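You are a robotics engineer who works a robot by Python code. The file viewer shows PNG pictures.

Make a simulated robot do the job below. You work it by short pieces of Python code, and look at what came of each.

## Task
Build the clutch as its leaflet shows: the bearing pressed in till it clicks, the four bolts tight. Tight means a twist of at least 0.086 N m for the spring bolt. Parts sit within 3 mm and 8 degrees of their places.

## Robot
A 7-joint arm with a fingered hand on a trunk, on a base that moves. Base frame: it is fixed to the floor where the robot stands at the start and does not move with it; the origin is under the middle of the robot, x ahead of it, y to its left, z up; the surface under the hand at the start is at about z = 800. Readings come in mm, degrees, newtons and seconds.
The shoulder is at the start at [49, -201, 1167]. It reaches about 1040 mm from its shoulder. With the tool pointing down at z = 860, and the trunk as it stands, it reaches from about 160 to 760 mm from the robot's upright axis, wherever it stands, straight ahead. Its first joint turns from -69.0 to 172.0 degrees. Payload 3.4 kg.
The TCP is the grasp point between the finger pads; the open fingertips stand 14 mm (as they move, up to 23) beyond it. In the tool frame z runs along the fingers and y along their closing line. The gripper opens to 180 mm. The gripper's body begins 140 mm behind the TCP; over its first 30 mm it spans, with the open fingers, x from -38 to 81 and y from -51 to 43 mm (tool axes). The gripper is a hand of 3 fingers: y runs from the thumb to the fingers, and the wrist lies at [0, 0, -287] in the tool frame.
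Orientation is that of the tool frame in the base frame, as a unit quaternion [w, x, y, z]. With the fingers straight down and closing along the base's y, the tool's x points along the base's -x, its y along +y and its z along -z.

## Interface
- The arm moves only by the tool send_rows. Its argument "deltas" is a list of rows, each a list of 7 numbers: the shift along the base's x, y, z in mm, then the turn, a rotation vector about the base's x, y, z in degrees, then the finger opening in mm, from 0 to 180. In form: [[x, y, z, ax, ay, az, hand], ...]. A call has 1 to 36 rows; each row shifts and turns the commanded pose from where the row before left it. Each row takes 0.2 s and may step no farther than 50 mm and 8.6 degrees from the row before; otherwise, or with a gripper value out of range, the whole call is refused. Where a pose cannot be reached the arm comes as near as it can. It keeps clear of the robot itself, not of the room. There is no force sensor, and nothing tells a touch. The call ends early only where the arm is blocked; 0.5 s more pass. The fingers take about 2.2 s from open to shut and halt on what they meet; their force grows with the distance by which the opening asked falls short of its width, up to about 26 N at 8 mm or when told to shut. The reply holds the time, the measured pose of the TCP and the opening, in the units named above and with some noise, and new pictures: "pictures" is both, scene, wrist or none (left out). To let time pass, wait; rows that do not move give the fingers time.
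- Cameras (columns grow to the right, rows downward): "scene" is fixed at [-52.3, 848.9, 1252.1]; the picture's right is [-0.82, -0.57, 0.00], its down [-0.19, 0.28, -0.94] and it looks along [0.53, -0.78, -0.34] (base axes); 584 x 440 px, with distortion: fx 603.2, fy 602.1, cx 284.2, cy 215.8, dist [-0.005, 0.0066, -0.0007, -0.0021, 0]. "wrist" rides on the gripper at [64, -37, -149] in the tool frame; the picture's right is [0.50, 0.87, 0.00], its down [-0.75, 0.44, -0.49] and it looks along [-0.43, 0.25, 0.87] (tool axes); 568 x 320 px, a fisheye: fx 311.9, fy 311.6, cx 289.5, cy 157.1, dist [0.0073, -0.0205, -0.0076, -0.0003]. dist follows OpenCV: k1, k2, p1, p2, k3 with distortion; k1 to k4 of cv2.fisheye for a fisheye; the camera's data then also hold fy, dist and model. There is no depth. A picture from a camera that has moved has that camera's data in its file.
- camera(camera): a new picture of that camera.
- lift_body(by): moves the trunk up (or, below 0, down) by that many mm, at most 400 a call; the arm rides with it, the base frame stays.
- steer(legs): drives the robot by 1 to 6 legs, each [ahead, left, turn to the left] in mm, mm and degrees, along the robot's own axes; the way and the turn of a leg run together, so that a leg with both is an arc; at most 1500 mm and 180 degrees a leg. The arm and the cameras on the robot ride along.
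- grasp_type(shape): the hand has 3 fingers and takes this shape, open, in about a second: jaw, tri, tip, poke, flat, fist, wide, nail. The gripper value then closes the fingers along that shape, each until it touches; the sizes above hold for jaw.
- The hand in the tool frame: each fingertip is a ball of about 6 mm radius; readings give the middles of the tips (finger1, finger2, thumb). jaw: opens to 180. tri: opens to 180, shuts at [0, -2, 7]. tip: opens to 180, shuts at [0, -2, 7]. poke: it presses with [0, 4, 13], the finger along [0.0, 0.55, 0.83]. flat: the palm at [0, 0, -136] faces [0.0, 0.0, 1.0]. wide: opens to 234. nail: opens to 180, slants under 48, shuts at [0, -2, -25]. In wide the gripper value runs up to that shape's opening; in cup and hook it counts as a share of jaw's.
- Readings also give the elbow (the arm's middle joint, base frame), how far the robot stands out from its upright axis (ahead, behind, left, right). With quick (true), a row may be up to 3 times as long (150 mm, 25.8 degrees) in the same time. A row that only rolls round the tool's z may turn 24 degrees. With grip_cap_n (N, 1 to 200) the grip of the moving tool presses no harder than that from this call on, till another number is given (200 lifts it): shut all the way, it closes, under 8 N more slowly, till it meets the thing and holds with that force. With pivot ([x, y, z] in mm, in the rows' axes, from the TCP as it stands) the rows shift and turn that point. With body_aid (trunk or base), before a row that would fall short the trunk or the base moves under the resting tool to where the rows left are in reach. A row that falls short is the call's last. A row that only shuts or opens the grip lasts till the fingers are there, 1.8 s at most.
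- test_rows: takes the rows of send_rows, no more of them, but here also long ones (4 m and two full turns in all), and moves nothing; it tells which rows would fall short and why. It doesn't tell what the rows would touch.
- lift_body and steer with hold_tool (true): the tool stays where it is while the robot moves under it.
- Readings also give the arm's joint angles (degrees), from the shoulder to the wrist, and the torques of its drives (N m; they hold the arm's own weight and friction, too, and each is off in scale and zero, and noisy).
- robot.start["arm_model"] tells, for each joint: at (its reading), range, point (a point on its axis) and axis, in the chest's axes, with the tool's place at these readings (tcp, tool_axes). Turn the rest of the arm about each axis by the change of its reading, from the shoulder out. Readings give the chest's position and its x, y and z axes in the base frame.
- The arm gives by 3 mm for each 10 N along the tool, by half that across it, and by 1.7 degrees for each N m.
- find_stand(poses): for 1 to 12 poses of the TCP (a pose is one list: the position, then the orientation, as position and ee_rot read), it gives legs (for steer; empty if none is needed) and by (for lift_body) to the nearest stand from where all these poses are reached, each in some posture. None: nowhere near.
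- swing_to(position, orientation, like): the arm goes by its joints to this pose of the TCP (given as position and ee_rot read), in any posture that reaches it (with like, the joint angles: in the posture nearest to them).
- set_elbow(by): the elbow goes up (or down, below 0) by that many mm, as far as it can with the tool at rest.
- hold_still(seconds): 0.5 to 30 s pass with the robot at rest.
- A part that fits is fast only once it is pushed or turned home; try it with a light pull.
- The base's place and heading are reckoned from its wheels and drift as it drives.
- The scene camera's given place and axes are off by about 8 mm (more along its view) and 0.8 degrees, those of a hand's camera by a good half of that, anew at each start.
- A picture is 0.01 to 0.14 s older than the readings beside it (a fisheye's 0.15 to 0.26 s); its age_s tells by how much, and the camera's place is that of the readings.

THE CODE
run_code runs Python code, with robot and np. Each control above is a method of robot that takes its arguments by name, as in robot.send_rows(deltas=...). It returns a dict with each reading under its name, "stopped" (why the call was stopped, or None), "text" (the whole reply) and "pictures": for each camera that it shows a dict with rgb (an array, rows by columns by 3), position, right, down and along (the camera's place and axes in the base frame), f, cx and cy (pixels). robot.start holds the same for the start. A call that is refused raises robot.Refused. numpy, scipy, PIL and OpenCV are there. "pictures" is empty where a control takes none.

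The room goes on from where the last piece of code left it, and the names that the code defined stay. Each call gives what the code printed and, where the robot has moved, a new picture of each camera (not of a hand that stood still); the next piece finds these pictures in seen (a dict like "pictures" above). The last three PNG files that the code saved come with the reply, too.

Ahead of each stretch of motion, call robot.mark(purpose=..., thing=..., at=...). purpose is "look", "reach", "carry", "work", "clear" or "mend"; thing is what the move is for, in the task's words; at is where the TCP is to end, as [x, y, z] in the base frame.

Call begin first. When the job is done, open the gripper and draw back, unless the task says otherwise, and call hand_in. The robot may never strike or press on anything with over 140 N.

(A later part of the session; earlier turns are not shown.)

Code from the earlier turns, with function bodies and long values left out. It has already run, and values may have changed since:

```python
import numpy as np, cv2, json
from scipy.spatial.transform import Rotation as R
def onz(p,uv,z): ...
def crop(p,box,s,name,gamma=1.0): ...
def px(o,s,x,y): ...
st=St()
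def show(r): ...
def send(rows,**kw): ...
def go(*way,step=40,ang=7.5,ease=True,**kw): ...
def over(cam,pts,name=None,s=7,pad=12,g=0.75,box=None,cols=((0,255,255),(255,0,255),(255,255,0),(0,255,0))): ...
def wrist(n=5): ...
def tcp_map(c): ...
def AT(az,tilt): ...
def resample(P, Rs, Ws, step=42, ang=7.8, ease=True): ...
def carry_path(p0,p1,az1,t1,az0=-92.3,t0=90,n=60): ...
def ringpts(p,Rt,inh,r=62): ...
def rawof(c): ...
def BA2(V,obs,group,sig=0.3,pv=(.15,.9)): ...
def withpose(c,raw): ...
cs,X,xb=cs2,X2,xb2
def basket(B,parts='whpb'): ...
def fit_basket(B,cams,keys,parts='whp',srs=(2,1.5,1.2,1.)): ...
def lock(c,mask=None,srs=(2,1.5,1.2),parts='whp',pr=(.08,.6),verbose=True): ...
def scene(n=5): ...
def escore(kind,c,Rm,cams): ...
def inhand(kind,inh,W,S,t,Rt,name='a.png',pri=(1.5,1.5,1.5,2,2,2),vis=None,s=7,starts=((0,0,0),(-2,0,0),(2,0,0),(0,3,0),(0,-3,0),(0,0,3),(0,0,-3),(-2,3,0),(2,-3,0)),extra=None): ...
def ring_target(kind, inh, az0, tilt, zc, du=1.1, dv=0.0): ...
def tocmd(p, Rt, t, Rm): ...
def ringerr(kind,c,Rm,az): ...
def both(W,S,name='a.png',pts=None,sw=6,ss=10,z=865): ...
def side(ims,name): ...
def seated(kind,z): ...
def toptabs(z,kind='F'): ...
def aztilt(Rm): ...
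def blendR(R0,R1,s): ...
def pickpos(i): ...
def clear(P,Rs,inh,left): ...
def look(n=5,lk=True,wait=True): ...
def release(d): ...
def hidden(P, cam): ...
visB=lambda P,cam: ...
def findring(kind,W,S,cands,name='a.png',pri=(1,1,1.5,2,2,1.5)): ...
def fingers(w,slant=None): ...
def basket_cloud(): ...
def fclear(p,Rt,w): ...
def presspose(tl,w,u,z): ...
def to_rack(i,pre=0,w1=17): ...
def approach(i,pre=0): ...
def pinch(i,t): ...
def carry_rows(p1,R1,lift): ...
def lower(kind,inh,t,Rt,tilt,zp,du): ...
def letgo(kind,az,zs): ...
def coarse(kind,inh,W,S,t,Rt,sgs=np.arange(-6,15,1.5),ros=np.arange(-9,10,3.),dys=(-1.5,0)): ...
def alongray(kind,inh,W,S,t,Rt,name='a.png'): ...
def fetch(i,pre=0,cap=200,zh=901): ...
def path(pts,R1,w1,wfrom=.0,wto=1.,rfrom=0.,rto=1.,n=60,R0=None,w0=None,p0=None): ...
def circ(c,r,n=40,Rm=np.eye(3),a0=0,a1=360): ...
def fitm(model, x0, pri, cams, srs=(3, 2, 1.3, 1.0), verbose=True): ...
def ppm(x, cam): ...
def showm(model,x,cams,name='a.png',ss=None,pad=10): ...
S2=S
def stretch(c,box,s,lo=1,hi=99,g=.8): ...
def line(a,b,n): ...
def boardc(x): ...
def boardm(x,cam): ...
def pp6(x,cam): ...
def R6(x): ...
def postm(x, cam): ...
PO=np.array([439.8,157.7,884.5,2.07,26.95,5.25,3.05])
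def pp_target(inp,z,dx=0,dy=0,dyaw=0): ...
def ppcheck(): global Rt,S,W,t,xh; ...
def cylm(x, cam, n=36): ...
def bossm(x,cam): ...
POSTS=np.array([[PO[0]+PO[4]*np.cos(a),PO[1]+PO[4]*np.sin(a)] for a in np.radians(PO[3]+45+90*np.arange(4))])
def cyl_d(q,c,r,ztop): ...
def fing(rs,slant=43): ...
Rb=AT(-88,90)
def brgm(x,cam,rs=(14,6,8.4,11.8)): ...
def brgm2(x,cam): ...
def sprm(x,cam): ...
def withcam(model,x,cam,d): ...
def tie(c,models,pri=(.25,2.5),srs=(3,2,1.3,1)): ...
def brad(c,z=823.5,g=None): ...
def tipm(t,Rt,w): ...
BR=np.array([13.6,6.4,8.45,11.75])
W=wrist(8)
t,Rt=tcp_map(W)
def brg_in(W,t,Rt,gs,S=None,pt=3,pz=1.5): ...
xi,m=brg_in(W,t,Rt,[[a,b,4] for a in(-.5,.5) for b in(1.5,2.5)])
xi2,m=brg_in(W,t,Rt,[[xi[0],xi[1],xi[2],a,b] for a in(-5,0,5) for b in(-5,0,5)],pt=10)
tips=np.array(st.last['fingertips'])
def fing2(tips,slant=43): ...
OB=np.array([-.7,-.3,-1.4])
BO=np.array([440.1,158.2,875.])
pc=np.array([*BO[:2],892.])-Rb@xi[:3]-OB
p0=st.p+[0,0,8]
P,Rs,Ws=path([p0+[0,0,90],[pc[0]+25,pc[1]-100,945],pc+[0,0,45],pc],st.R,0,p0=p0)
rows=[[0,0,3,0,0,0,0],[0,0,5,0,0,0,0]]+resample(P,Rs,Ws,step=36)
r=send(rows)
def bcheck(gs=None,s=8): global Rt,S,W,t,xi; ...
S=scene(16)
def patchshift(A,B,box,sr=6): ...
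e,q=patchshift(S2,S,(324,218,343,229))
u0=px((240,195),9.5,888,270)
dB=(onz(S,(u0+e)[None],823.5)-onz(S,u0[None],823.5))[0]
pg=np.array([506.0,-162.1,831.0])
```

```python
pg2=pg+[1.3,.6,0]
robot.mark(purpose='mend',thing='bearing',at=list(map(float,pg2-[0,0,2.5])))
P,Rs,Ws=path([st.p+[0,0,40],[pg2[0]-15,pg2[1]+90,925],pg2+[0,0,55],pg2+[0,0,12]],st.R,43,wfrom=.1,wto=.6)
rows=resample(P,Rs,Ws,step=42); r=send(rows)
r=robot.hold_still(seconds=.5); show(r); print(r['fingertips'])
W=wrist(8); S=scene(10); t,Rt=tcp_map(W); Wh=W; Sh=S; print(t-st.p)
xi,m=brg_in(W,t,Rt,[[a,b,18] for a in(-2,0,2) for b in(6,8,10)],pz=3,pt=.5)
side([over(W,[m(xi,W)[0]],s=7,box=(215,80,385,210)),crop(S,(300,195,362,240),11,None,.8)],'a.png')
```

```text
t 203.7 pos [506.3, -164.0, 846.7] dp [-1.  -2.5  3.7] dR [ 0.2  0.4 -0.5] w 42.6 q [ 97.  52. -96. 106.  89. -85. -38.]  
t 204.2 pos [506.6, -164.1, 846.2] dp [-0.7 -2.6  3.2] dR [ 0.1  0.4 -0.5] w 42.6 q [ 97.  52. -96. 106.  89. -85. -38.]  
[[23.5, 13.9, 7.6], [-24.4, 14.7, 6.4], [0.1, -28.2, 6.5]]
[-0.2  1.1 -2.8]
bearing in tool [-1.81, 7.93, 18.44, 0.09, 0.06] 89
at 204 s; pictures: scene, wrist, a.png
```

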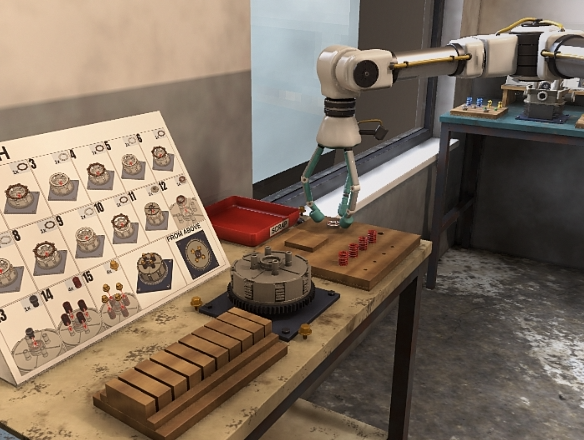

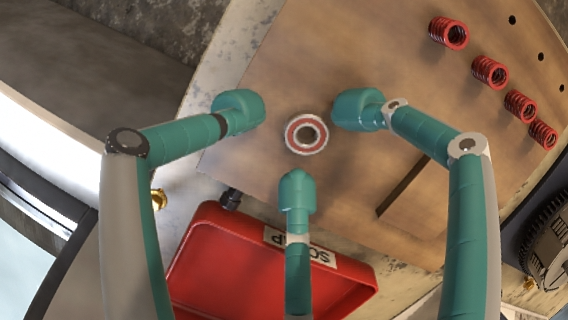

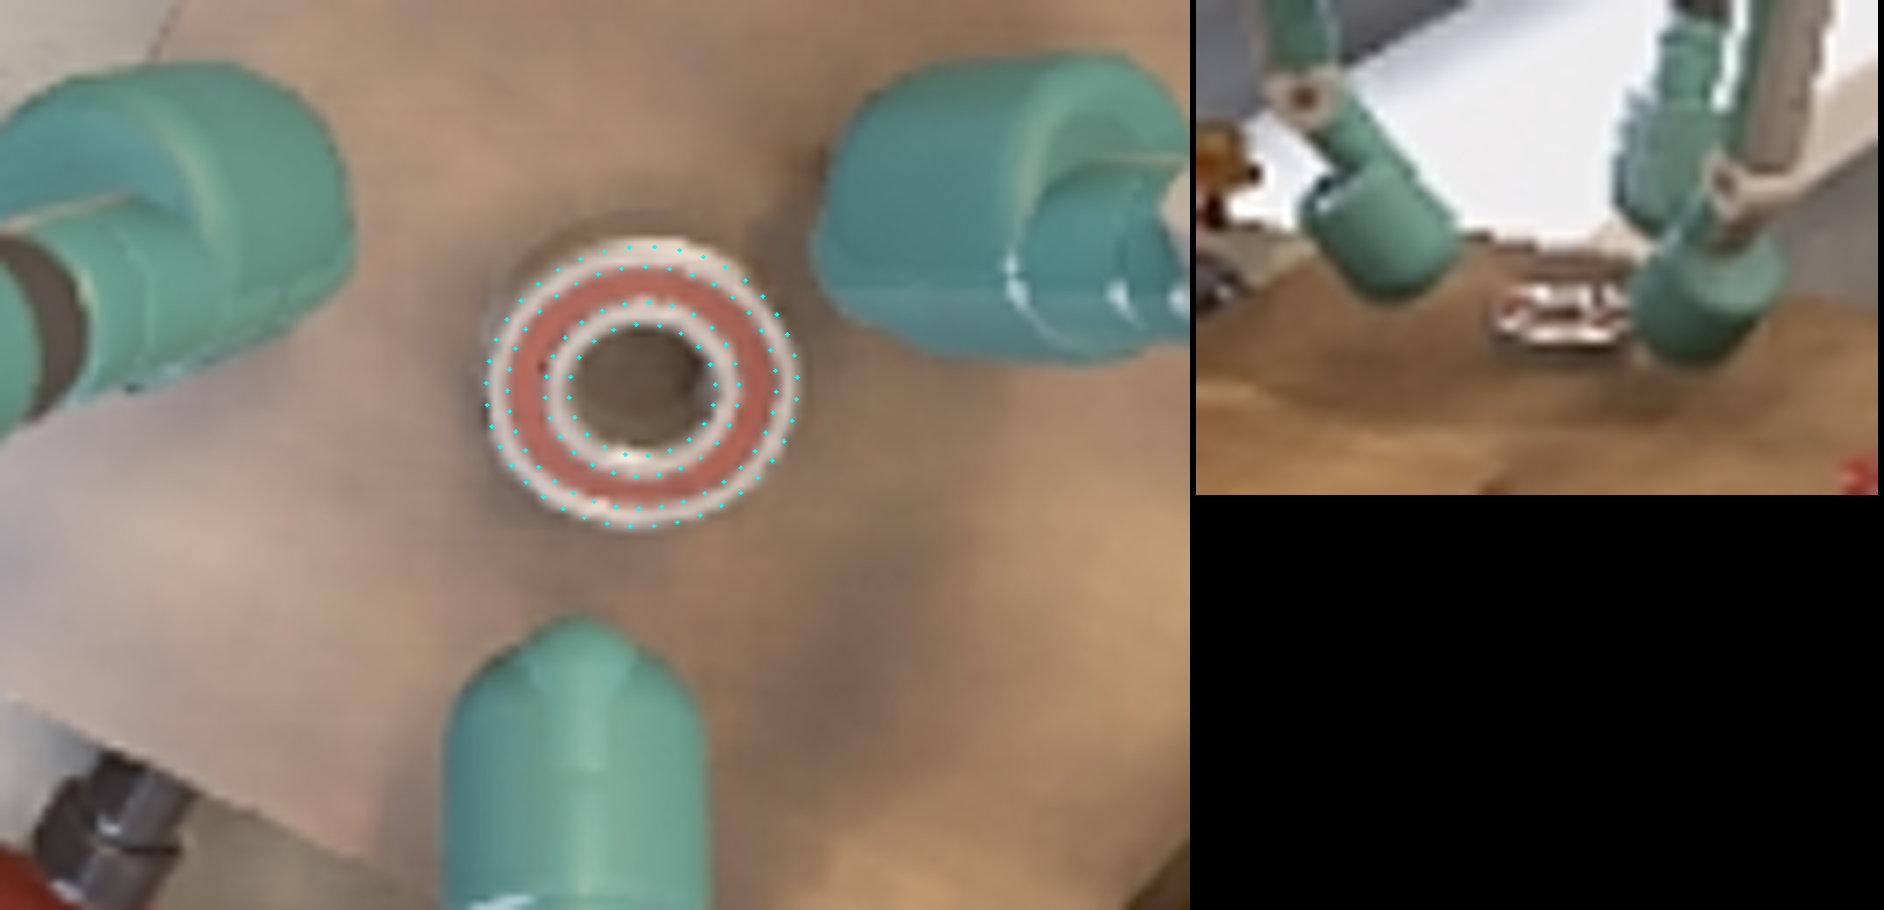

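```python
r=send([[1.0,0,-7,0,0,0,st.w],[0,0,-4.5,0,0,0,st.w],[0,0,-2.8,0,0,0,st.w]])
r=robot.hold_still(seconds=.5); show(r); print(r['fingertips'],r['joint torques'])
W=wrist(8); S=scene(10); t,Rt=tcp_map(W); print(t-st.p)
FB=[(218,95,256,130),(342,94,384,126),(283,176,313,212)]
print([np.round(patchshift(Wh,W,b)[0],2).tolist() for b in FB])
print('palm shift in scene',patchshift(Sh,S,(325,95,358,150),9))
xi,m=brg_in(W,t,Rt,[[a,b,4] for a in(-2,0) for b in(7,9)],pz=3,pt=.5)
side([over(W,[m(xi,W)[0]],s=7,box=(215,80,385,210)),crop(S,(300,195,362,240),11,None,.8)],'a.png')
```

```text
t 204.9 pos [508.2, -161.5, 833.6] dp [-0.1  0.   4.9] dR [ 0.2  0.4 -0.5] w 43.1 q [ 96.  52. -96. 105.  88. -84. -39.]  
t 205.4 pos [508.4, -161.4, 833.5] dp [0.1 0.1 4.8] dR [ 0.2  0.4 -0.5] w 43.4 q [ 96.  52. -96. 105.  88. -84. -39.]  
[[23.5, 13.9, 7.6], [-24.4, 14.7, 6.4], [0.1, -28.2, 6.5]] [8.26, 1.38, 10.03, 4.89, -0.56, 0.2, -0.13]
[2.2 2.3 1.4]
[[-0.04, 0.11], [0.82, -0.51], [-0.03, -0.08]]
palm shift in scene (array([-1.2,  5.9]), np.float32(0.9619721))
bearing in tool [-1.42, 8.01, 6.68, -0.01, 0.04] 27
at 205 s; pictures: scene, wrist, a.png
```

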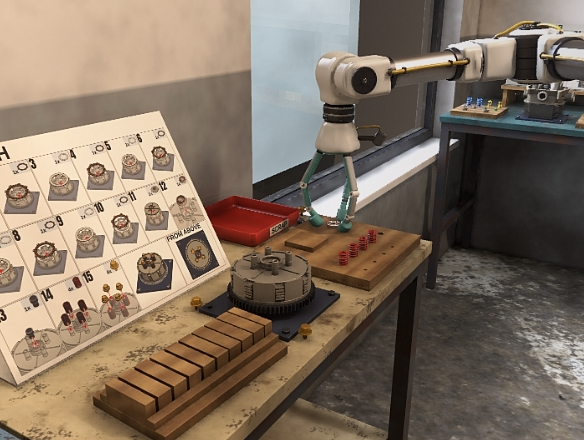

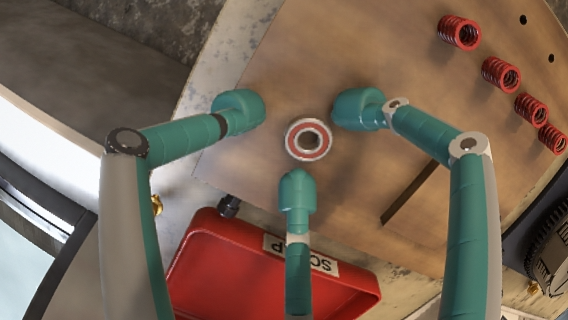

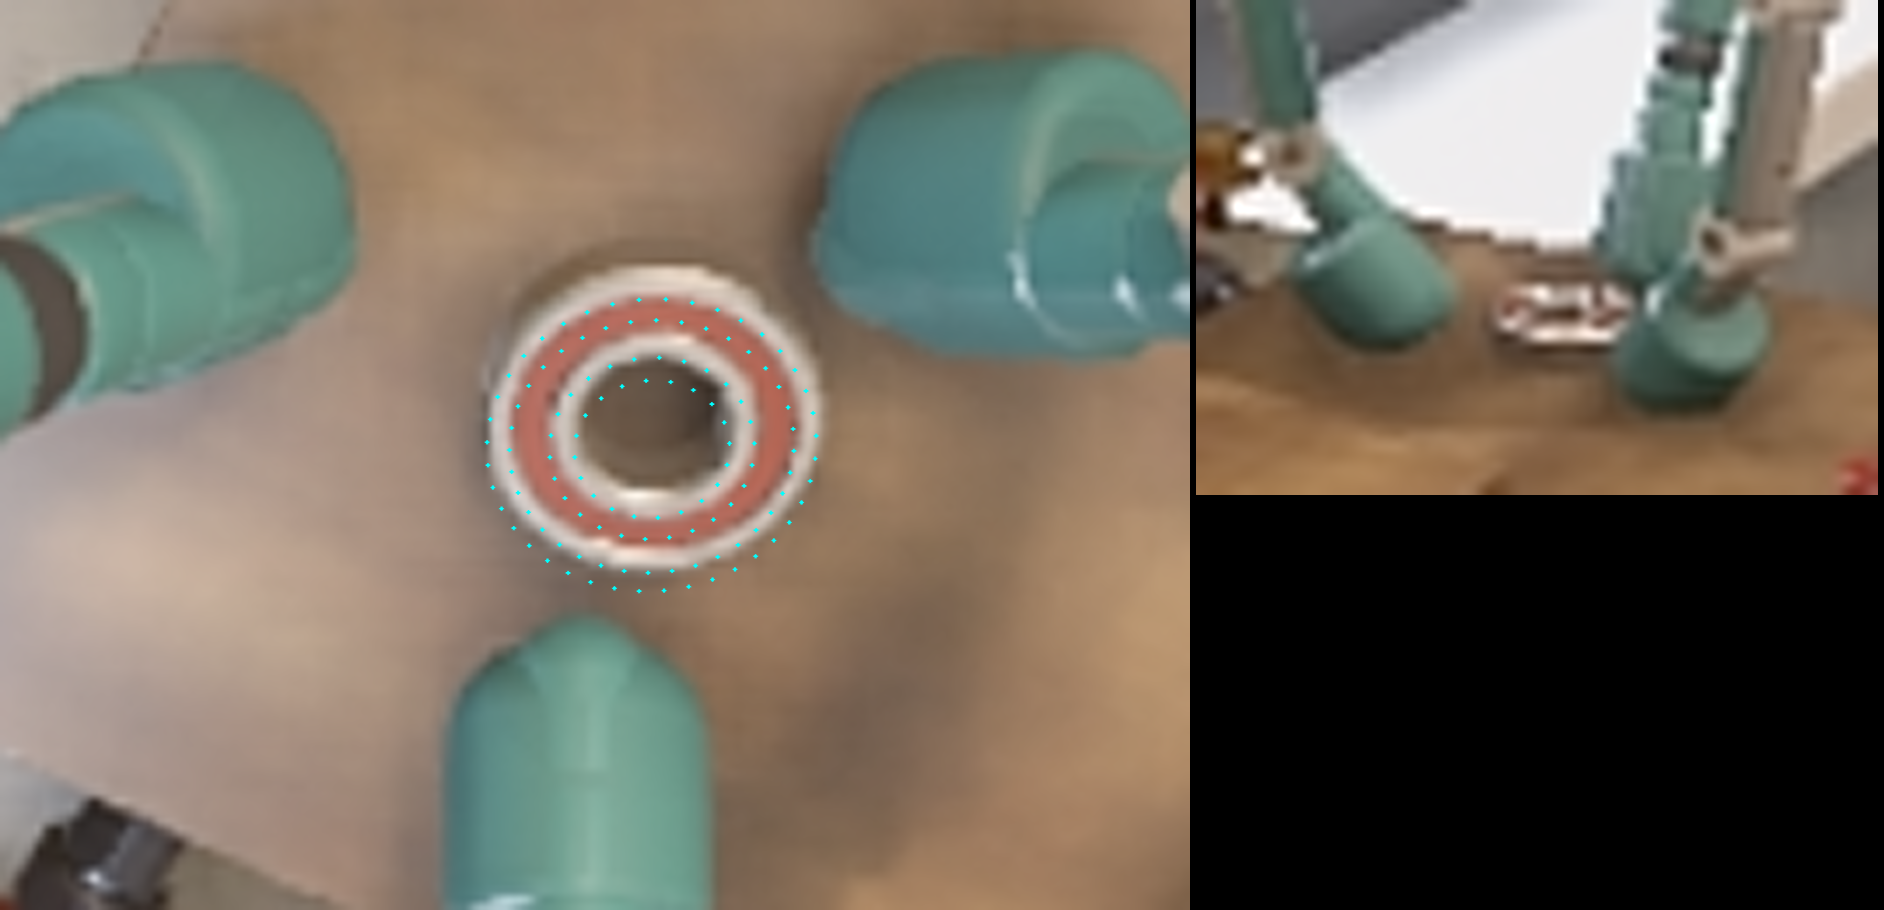

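```python
r=send([[0,0,0,0,0,0,36],[0,0,0,0,0,0,0],[0,0,0,0,0,0,0],[0,0,0,0,0,0,0]],grip_cap_n=8); print(r['fingertips'])
W=wrist(6); Sc=scene(8); t,Rt=tcp_map(W)
print('palm shift in scene',patchshift(S,Sc,(323,100,357,155),5))
xi,m=brg_in(W,t,Rt,[[a,b,5] for a in(-1.5,0,1.5) for b in(1,3,5,7)],pz=2,pt=2)
side([over(W,[m(xi,W)[0]],s=7,box=(215,80,385,210)),crop(Sc,(300,195,362,240),11,None,.8)],'a.png')
```

```text
t 206.9 pos [507.8, -162.3, 832.4] dp [-0.5 -0.8  3.7] dR [ 0.3  0.4 -0.4] w 30.7 q [ 96.  52. -96. 105.  88. -84. -39.]  
[[18.0, 8.1, 6.2], [-18.1, 8.2, 5.7], [0.4, -15.0, 5.7]]
palm shift in scene (array([0.2, 0.8]), np.float32(0.9805906))
bearing in tool [-0.08, 3.69, 4.36, -0.51, 0.77] 70
at 207 s; pictures: scene, wrist, a.png
```

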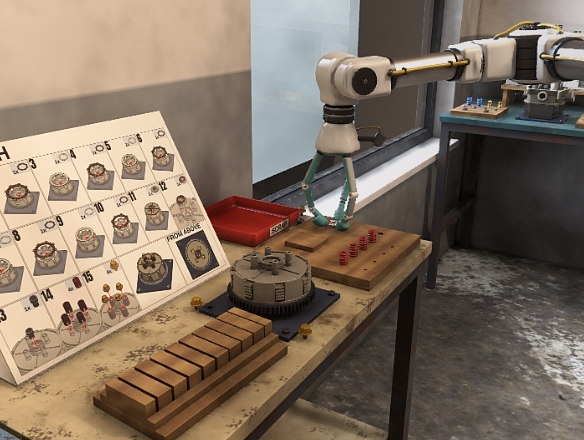

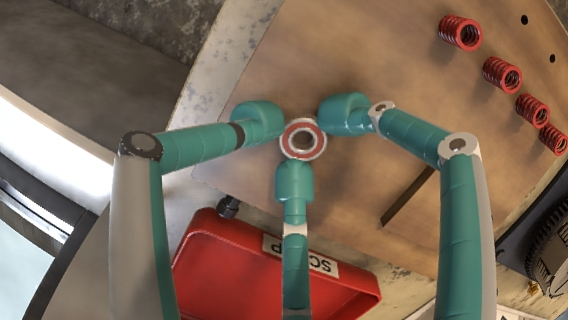

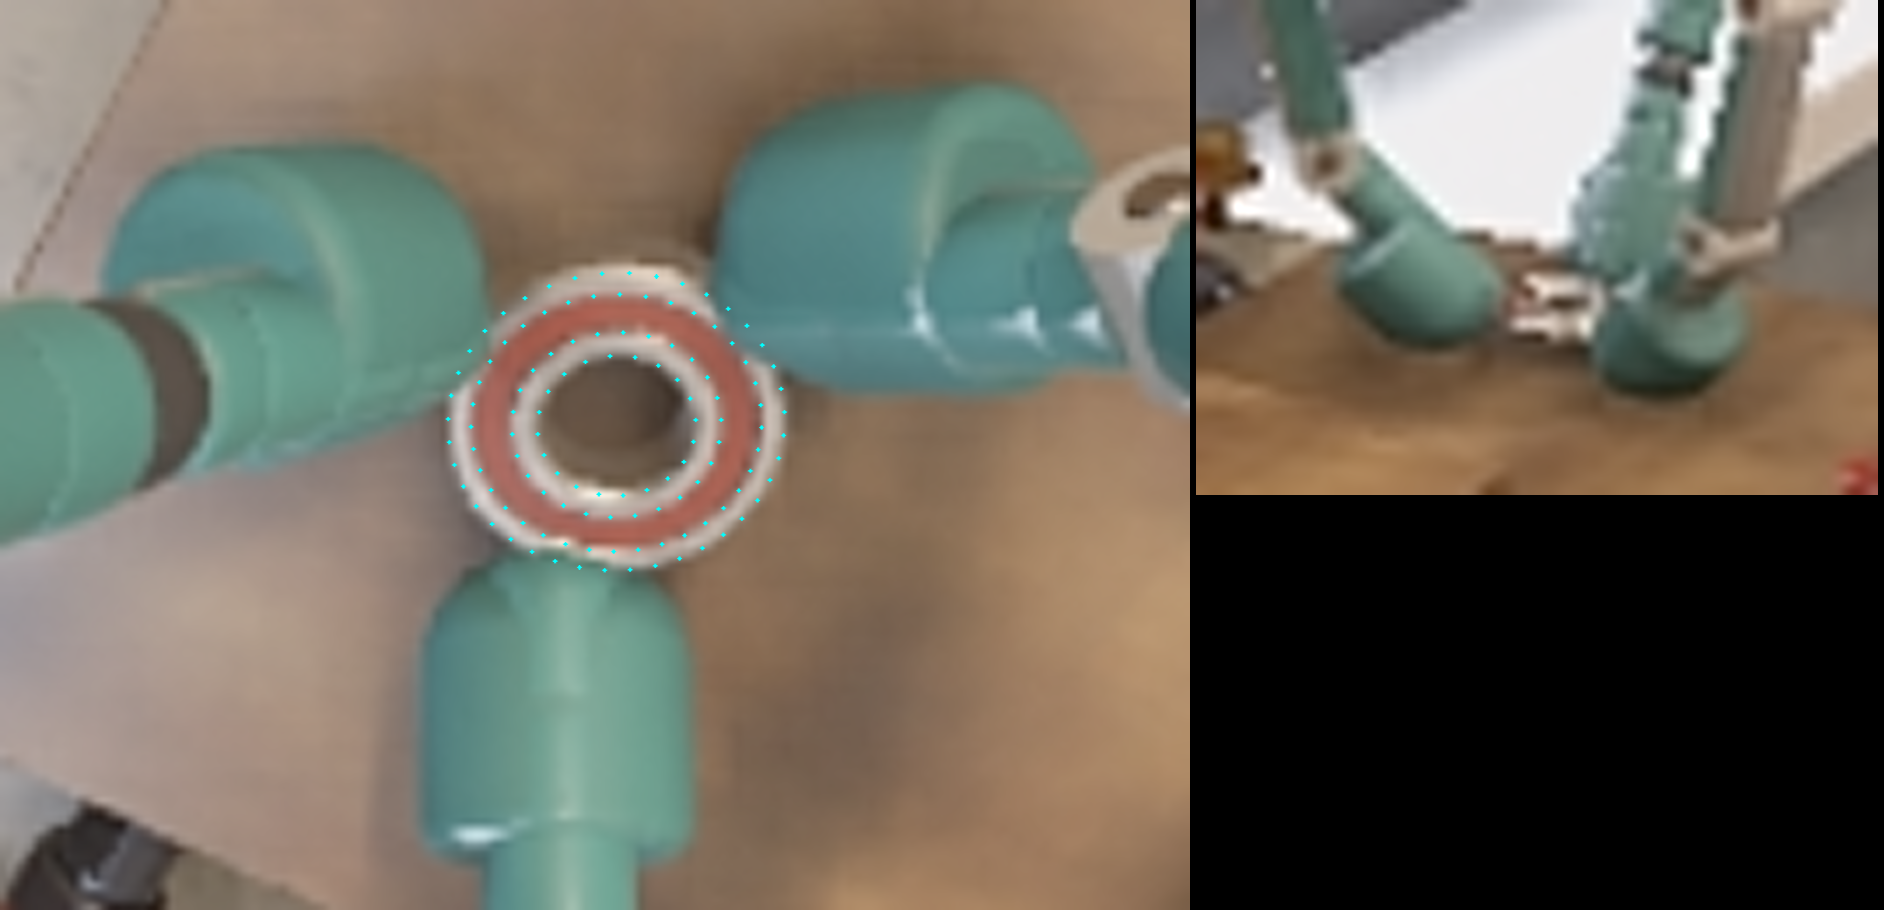

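```python
robot.mark(purpose='carry',thing='bearing',at=[440.,155.5,888.])
W0_=W
r=send([[0,0,4,0,0,0,0],[0,0,8,0,0,0,0]]); print(r['fingertips'])
W=wrist(6); Sc=scene(8); t,Rt=tcp_map(W)
xi,m=brg_in(W,t,Rt,[xi[:3]],pz=2,pt=2); print(patchshift(W0_,W,(285,124,322,156)))
side([over(W,[m(xi,W)[0]],s=7,box=(215,80,385,210)),crop(Sc,(300,195,362,240),11,None,.8)],'a.png')
```

```text
t 207.7 pos [508.5, -162.7, 841.6] dp [ 0.2 -1.2  0.9] dR [ 0.2  0.5 -0.4] w 30.3 q [ 97.  52. -95. 105.  89. -85. -39.]  
[[17.8, 9.3, 5.6], [-18.1, 8.2, 5.7], [0.4, -15.0, 5.7]]
bearing in tool [-0.19, 3.86, 5.07, -2.52, 1.84] 62
(array([ 0.1, -0.4]), np.float32(0.94629))
at 208 s; pictures: scene, wrist, a.png
```

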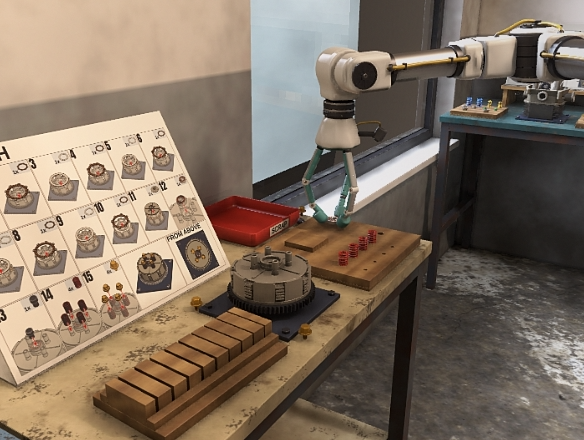

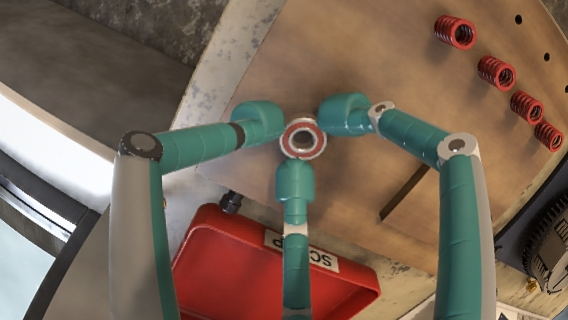

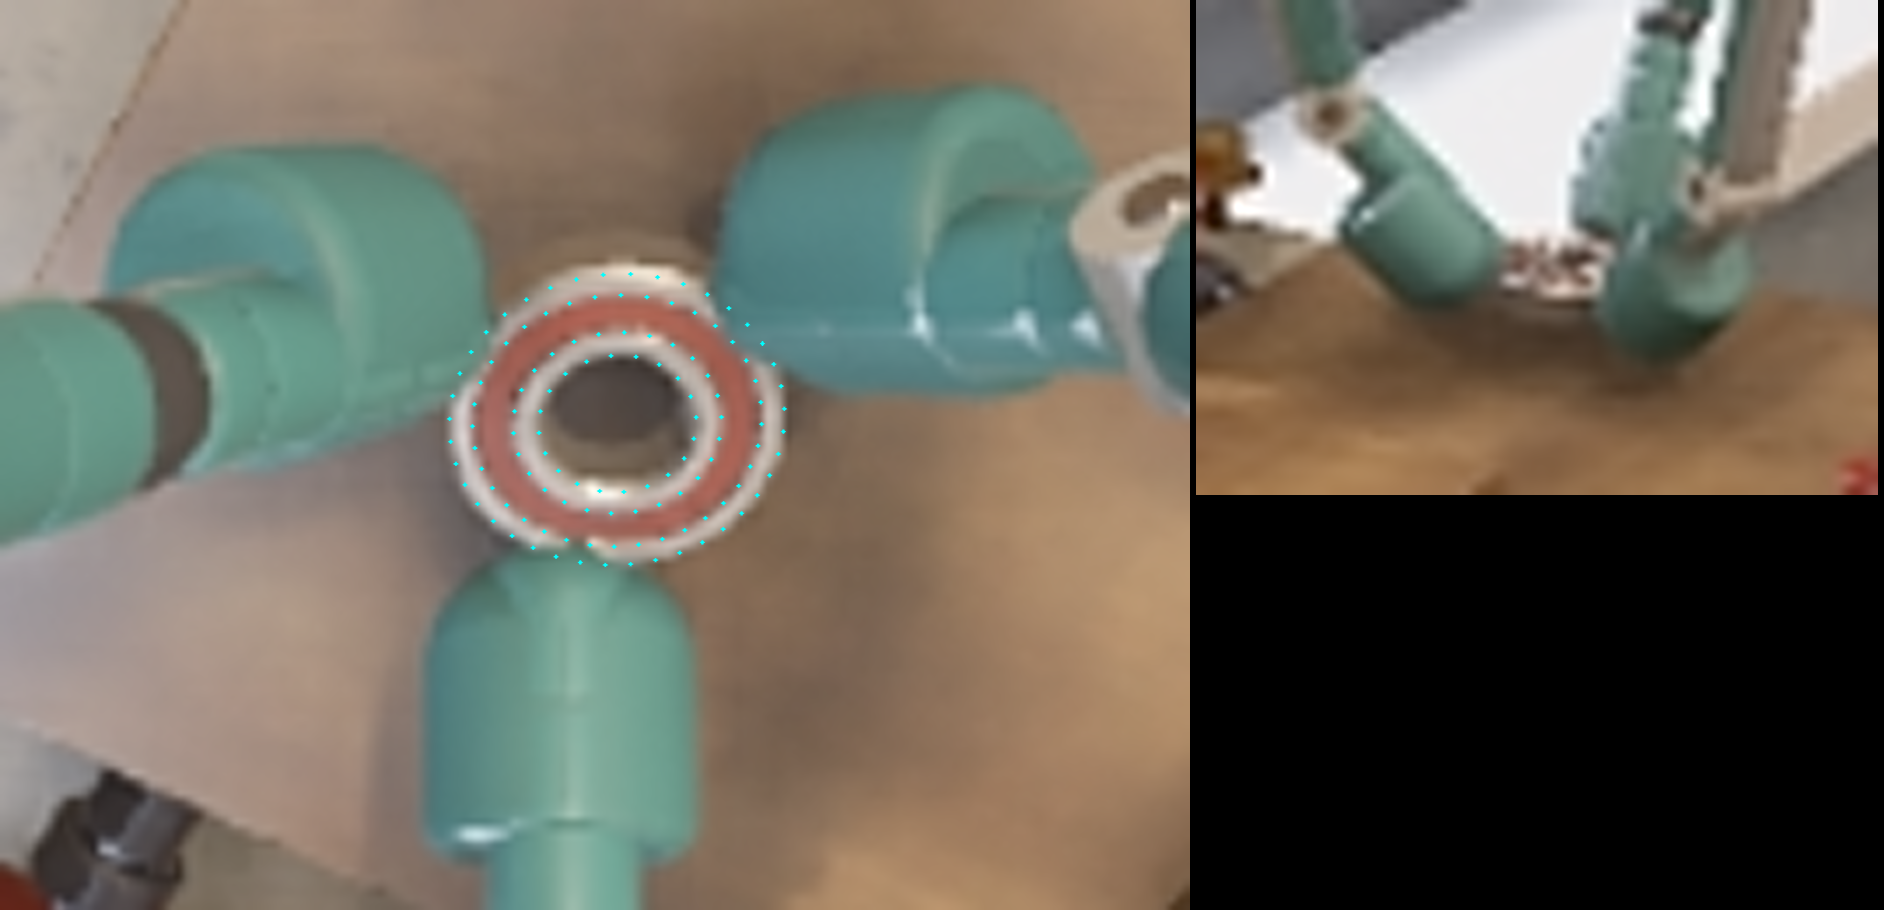

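```python
W1_=W
r=robot.hold_still(seconds=2); show(r); print(r['fingertips'])
W=wrist(6); Sc=scene(8); t,Rt=tcp_map(W)
xi,m=brg_in(W,t,Rt,[xi[:5]],pz=2,pt=3); print(patchshift(W1_,W,(285,124,322,156)))
side([over(W,[m(xi,W)[0]],s=7,box=(215,80,385,210)),crop(Sc,(300,195,362,240),11,None,.8)],'a.png')
```

```text
t 209.7 pos [508.6, -162.6, 842.0] dp [ 0.3 -1.1  1.3] dR [-0.   0.4 -0.4] w 0.0 q [ 97.  52. -95. 105.  89. -85. -39.]  
[[3.9, 3.5, 6.8], [-3.6, 3.6, 7.3], [-0.5, -5.1, 6.9]]
bearing in tool [-0.05, 4.11, 5.01, -2.49, 1.86] 1
(array([-1, -6]), np.float32(0.22461583))
at 210 s; pictures: scene, wrist, a.png
```

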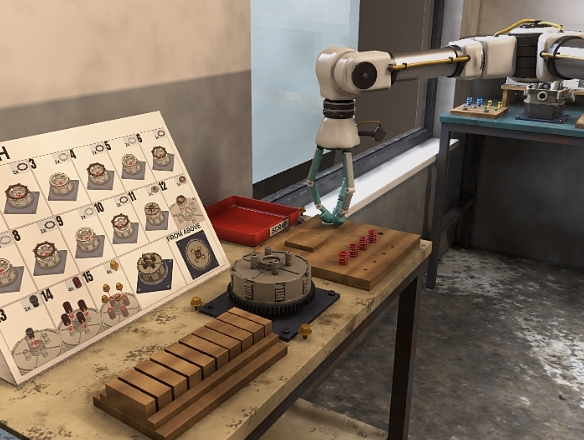

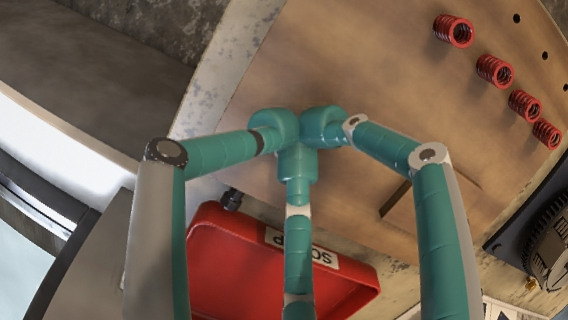

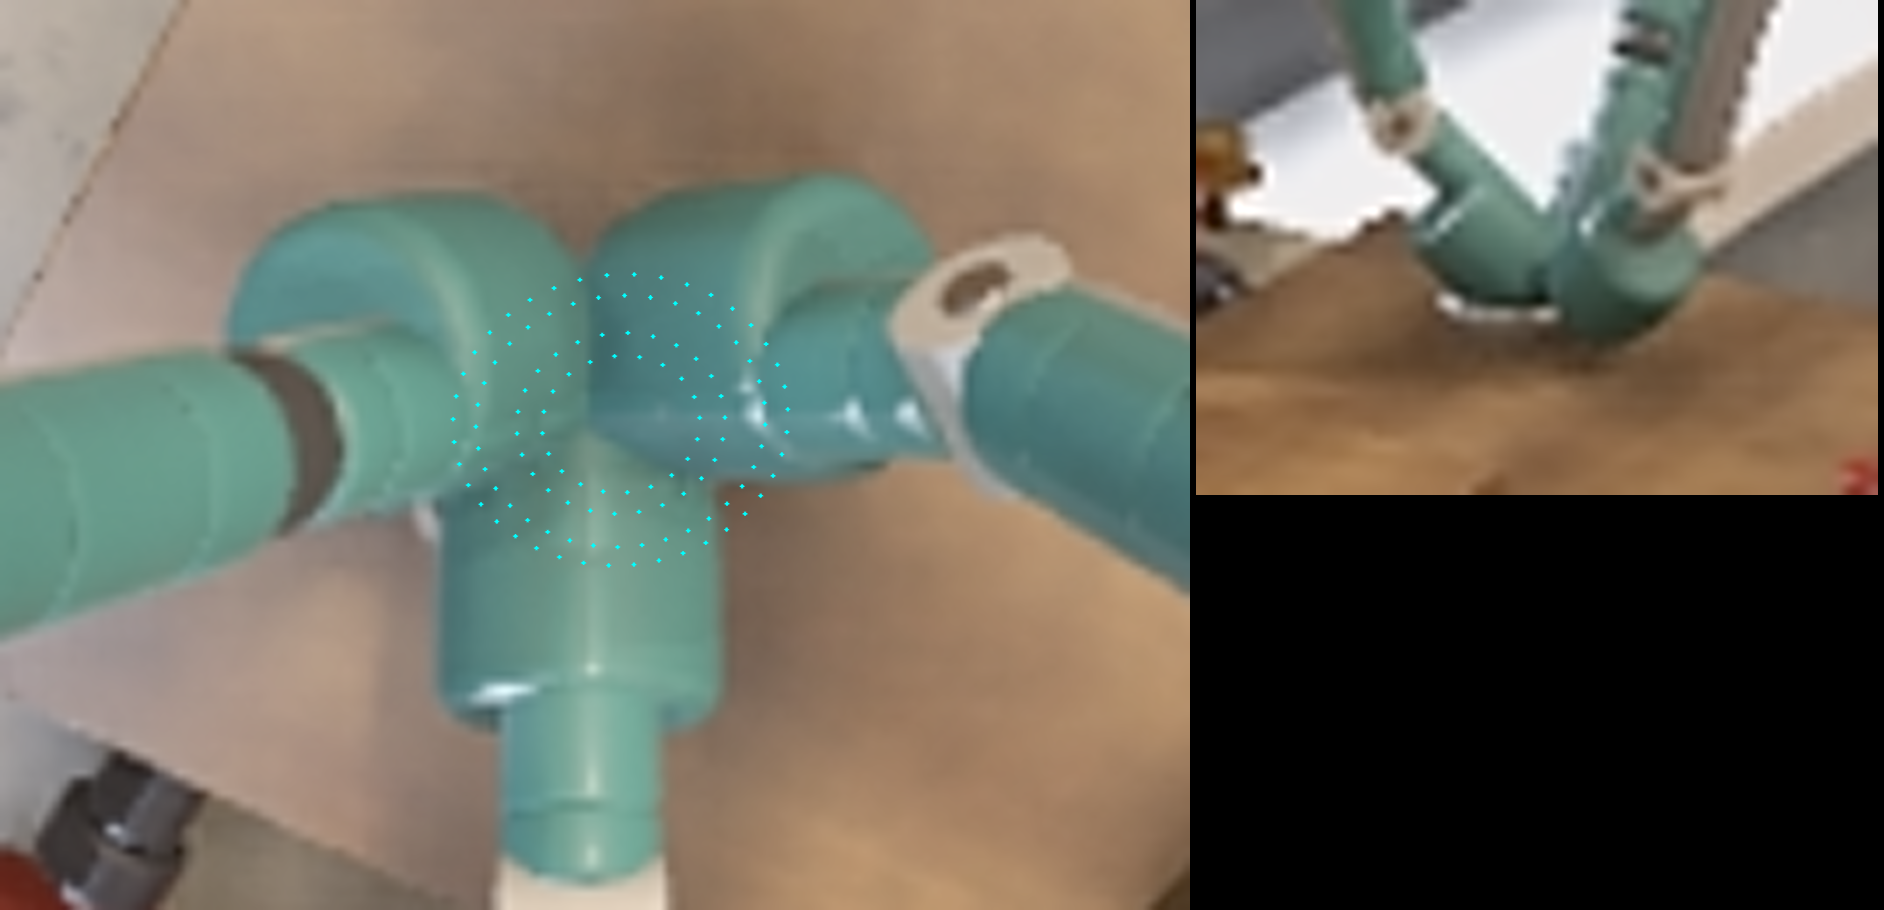

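```python
robot.mark(purpose='mend',thing='bearing',at=list(map(float,st.p+[0,0,22])))
r=send([[0,0,11,0,0,0,15],[0,0,11,0,0,0,30]])
r=robot.grasp_type(shape='nail'); print(r['text']); st.last=r
```

```text
t 210.7 pos [507.9, -163.6, 865.2] dp [-0.4 -2.1  2.5] dR [ 0.1  0.4 -0.4] w 29.0 q [ 98.  52. -94. 106.  90. -87. -39.]  
clock: 211.6
position: [508.4, -163.5, 864.7]
ee_rot: [0.002, -0.019, 1.0, -0.002]
width: 178.7
shape: nail
fingertips: [[82.0, 48.3, 6.8], [-82.2, 48.0, 7.0], [0.0, -96.5, 8.3]]
joint angles: [98.2, 51.9, -94.1, 105.4, 90.3, -87.5, -38.9]
joint torques: [11.12, 0.82, 11.69, 4.89, -0.83, 0.04, -0.08]
elbow: [212.6, -384.7, 1170.7]
trunk travel left (down, up): [-272.0, 270.0]
robot x, y, heading: [-101.2, 100.6, -0.1]
stands out: [698.0, 286.0, 262.0, 563.0]
chest position: [-63.8, 95.5, 1163.9]
chest axes: [[0.9945, -0.0032, -0.1047], [0.0037, 1.0, 0.0047], [0.1047, -0.005, 0.9945]]
at 212 s; pictures: scene, wrist
```

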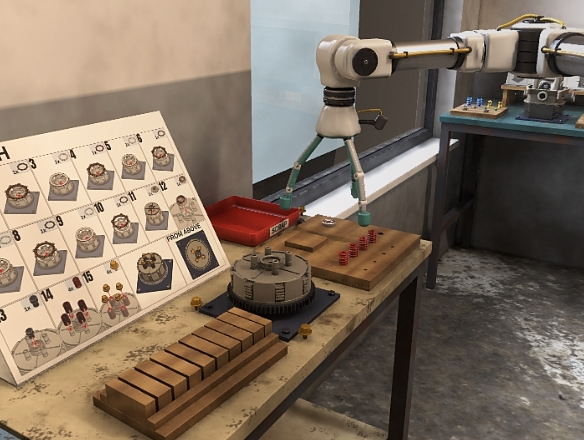

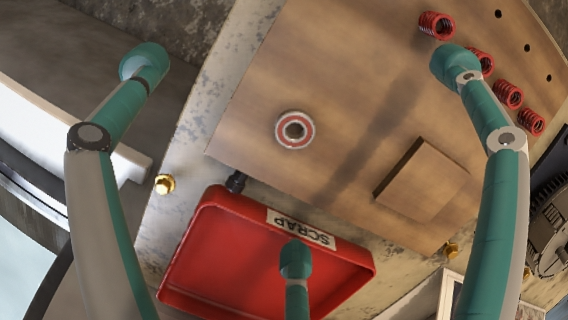

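```python
st.w=180.
W=wrist(6); t,Rt=tcp_map(W); cs['A7']=W
xi,m=brg_in(W,t,Rt,[[a,b,38] for a in np.arange(-12,1,2.) for b in np.arange(-2,9,2.)],pz=3,pt=.5); xi0=xi.copy()
dxy=(Rt@(xi[:3]-[0,0,xi[2]]))[:2]; print(dxy)
rows=[[dxy[0]/8,dxy[1]/8,0,0,0,0,w] for w in np.linspace(163,42,8)]+[[0,0,0,0,0,0,42]]
r=send(rows,grip_cap_n=5); r=robot.hold_still(seconds=.5); show(r); print(r['fingertips'])
W=wrist(6); S=scene(10); t,Rt=tcp_map(W)
side([crop(W,(180,60,420,260),4.3,None,.8),crop(S,(285,160,380,240),9,None,.8)],'a.png')
```

```text
bearing in tool [-10.49, 4.98, 37.45, 0.02, 0.06] 91
[10.3  5.4]
t 213.9 pos [518.3, -157.7, 864.4] dp [-0.3 -1.6  1.7] dR [-0.   0.4 -0.4] w 45.2 q [ 98.  50. -94. 103.  90. -88. -39.]  
t 214.4 pos [518.3, -157.7, 864.4] dp [-0.3 -1.6  1.7] dR [-0.   0.4 -0.4] w 41.2 q [ 98.  50. -94. 103.  90. -88. -39.]  
[[24.0, 14.4, -24.5], [-23.6, 13.3, -25.0], [0.1, -26.6, -24.8]]
at 214 s; pictures: scene, wrist, a.png
```

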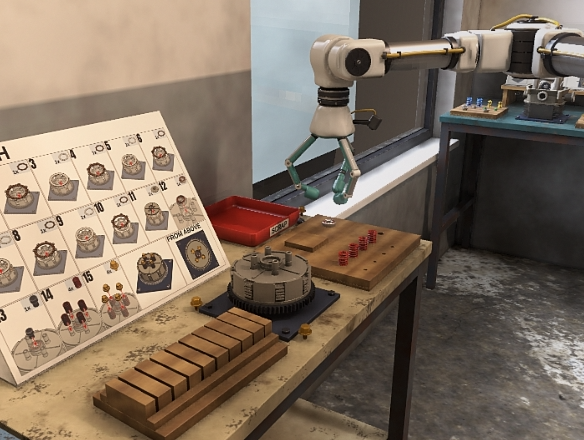

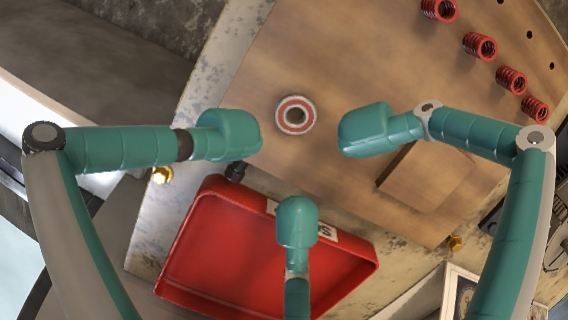

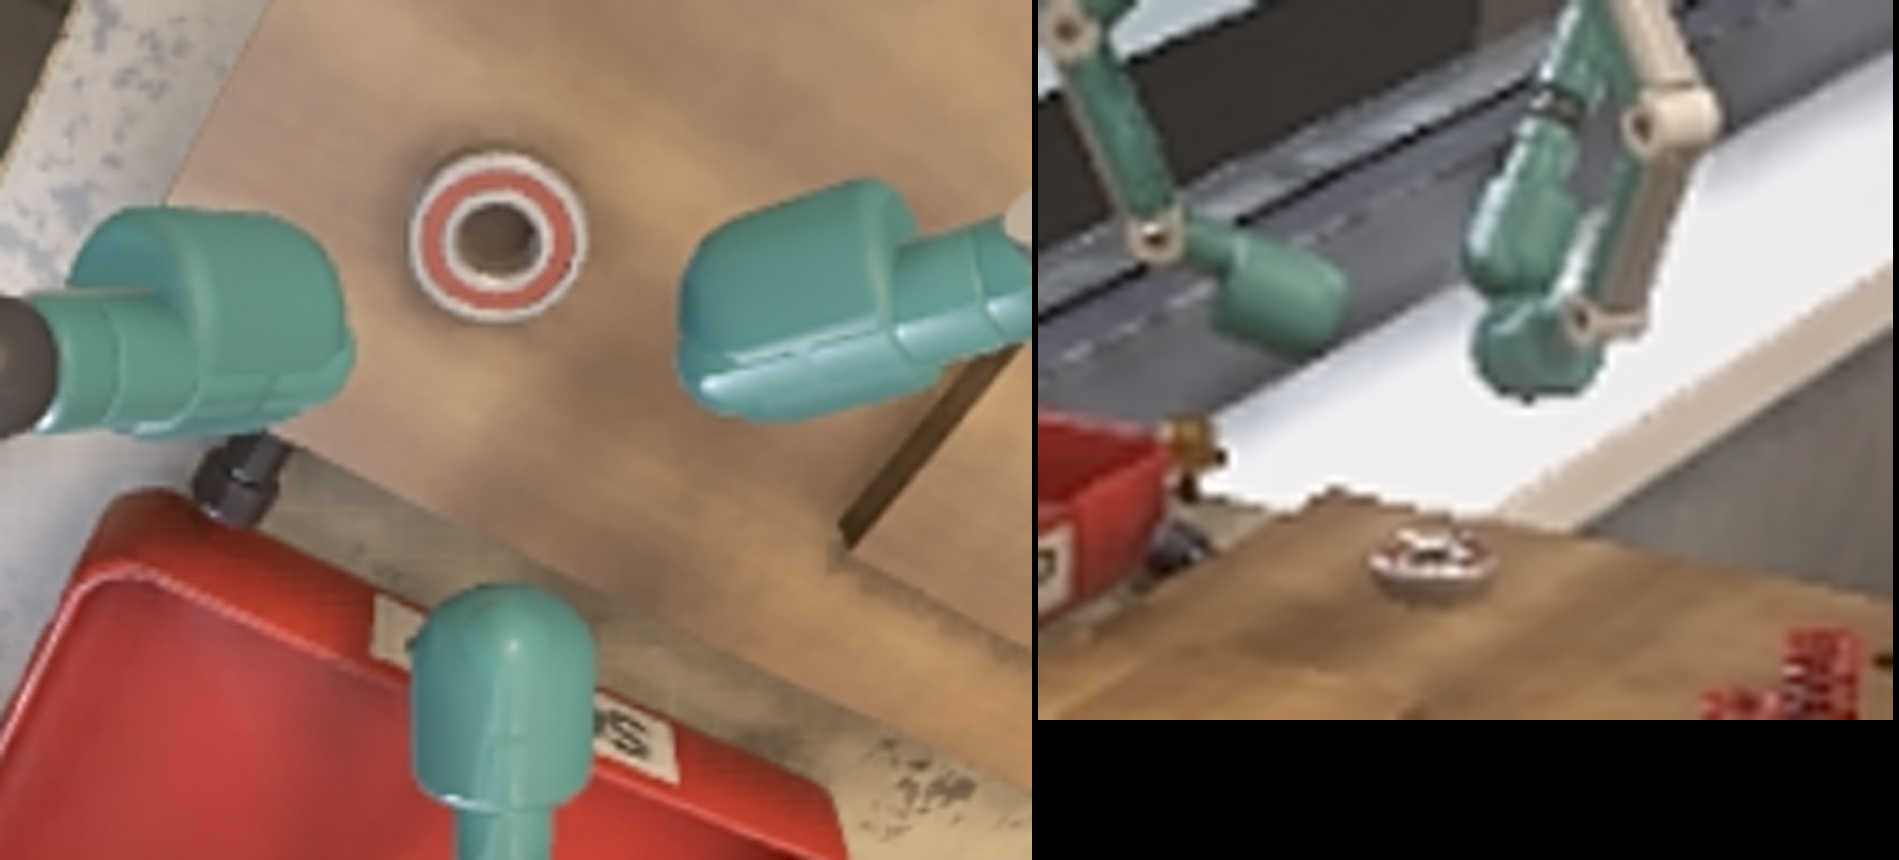

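```python
xi,m=brg_in(W,t,Rt,[[a,b,37.5] for a in(-1,1) for b in(-1,1)],pz=1,pt=.5); Wh=W; Sh=S
dxy=(Rt@(np.array([xi[0],xi[1]-7,0])))[:2]; print(dxy)
r=go((st.p+[*dxy,-52],st.R,42),(np.r_[st.p[:2]+dxy,799.5],st.R,42),(np.r_[st.p[:2]+dxy,797.2],st.R,42),step=18,ease=False)
r=robot.hold_still(seconds=.5); show(r); print(r['fingertips'])
W=wrist(8); S=scene(10); t,Rt=tcp_map(W)
FBn=[(205,112,255,155),(345,108,392,152),(280,200,315,240)]
print([np.round(patchshift(Wh,W,b)[0],2).tolist() for b in FBn])
xi,m=brg_in(W,t,Rt,[[a,b,z] for a in(-1.5,0,1.5) for b in(6,8) for z in(-27,-25)],pz=3,pt=.5)
side([over(W,[m(xi,W)[0]],s=6,box=(205,90,405,250)),crop(S,(295,195,362,240),10,None,.8)],'a.png')
```

```text
bearing in tool [-0.51, -0.26, 37.13, 0.01, 0.0] 91
[ 0.8 -7.2]
t 216.0 pos [521.4, -165.2, 801.5] dp [ 2.  -1.8  4.3] dR [-0.   0.4 -0.5] w 41.7 q [ 92.  50. -96. 101.  85. -82. -40.]  
t 216.5 pos [521.3, -164.8, 801.3] dp [ 1.9 -1.4  4.1] dR [-0.1  0.3 -0.2] w 42.6 q [ 92.  50. -96. 101.  85. -82. -40.]  
[[24.2, 13.3, -24.3], [-24.6, 14.2, -25.2], [0.1, -26.6, -24.8]]
[[-1.05, 0.88], [-0.32, -0.38], [-0.05, 2.78]]
bearing in tool [0.66, 6.45, -26.22, 0.13, -0.03] 68
at 216 s; pictures: scene, wrist, a.png
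```

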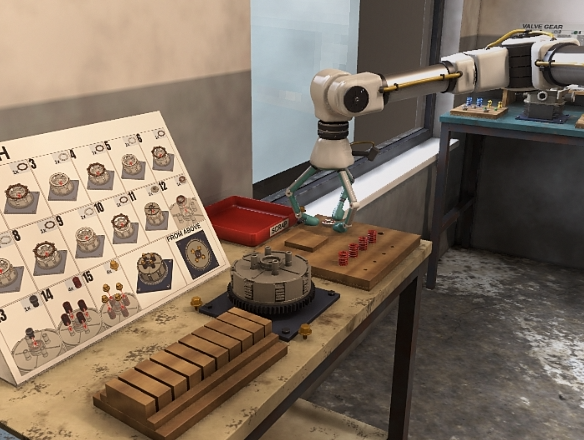

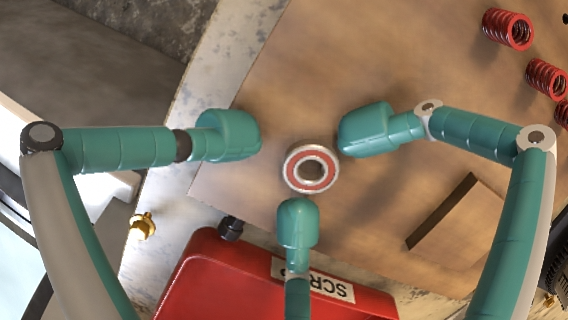

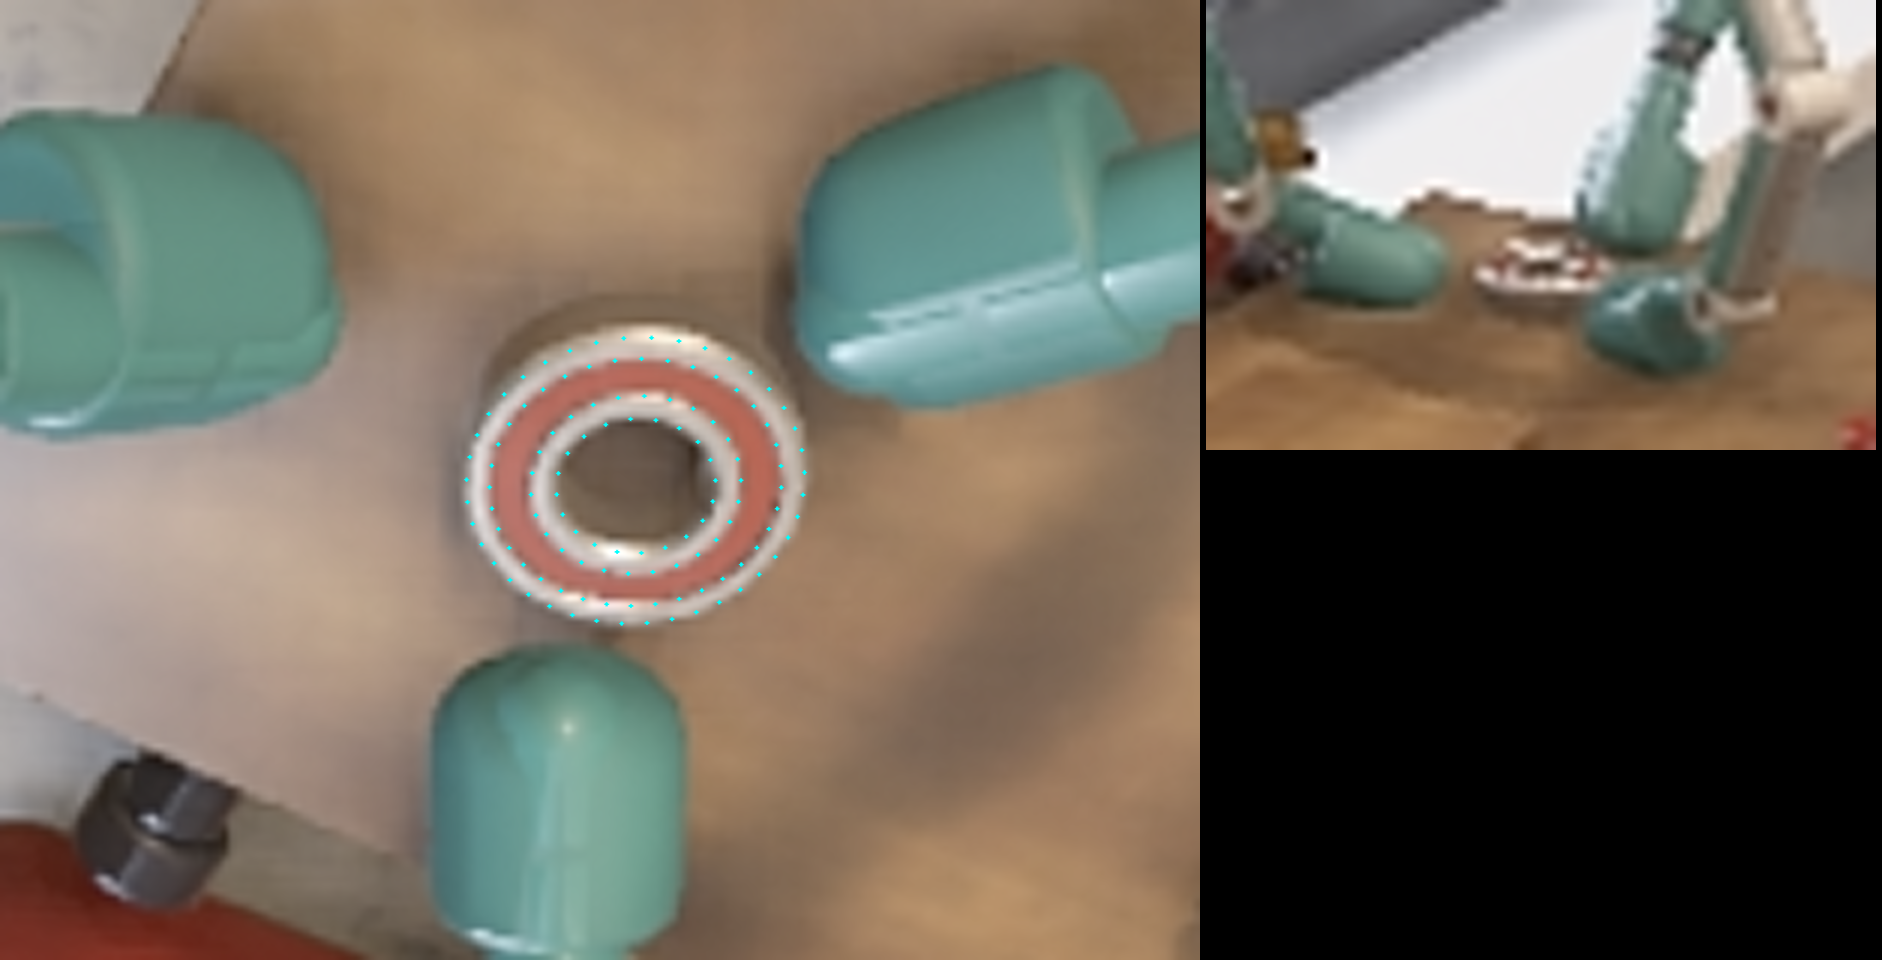

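```python
cs['A8']=W
r=send([[0,0,0,0,0,0,0],[0,0,0,0,0,0,0],[0,0,0,0,0,0,0]],grip_cap_n=5); print(r['fingertips'])
W=wrist(6); Sc=scene(8); t,Rt=tcp_map(W); print('palm shift in scene',patchshift(S,Sc,(318,110,352,165),5))
xi,m=brg_in(W,t,Rt,[[a,b,-26] for a in(-1.5,0,1.5) for b in(0,2,4,6)],pz=2,pt=2)
side([over(W,[m(xi,W)[0]],s=6,box=(205,90,405,250)),crop(Sc,(295,195,362,240),10,None,.8)],'a.png')
```

```text
t 218.2 pos [520.8, -166.3, 800.5] dp [ 1.4 -2.9  3.3] dR [ 0.2  0.3 -0.4] w 23.3 q [ 92.  50. -96. 101.  85. -82. -40.]  
[[17.6, 9.1, -26.3], [-17.2, 10.5, -24.3], [0.2, -13.1, -25.1]]
palm shift in scene (array([0.3, 0.1]), np.float32(0.98283094))
bearing in tool [-0.39, 6.6, -26.35, -6.11, -3.86] 33
at 218 s; pictures: scene, wrist, a.png
```

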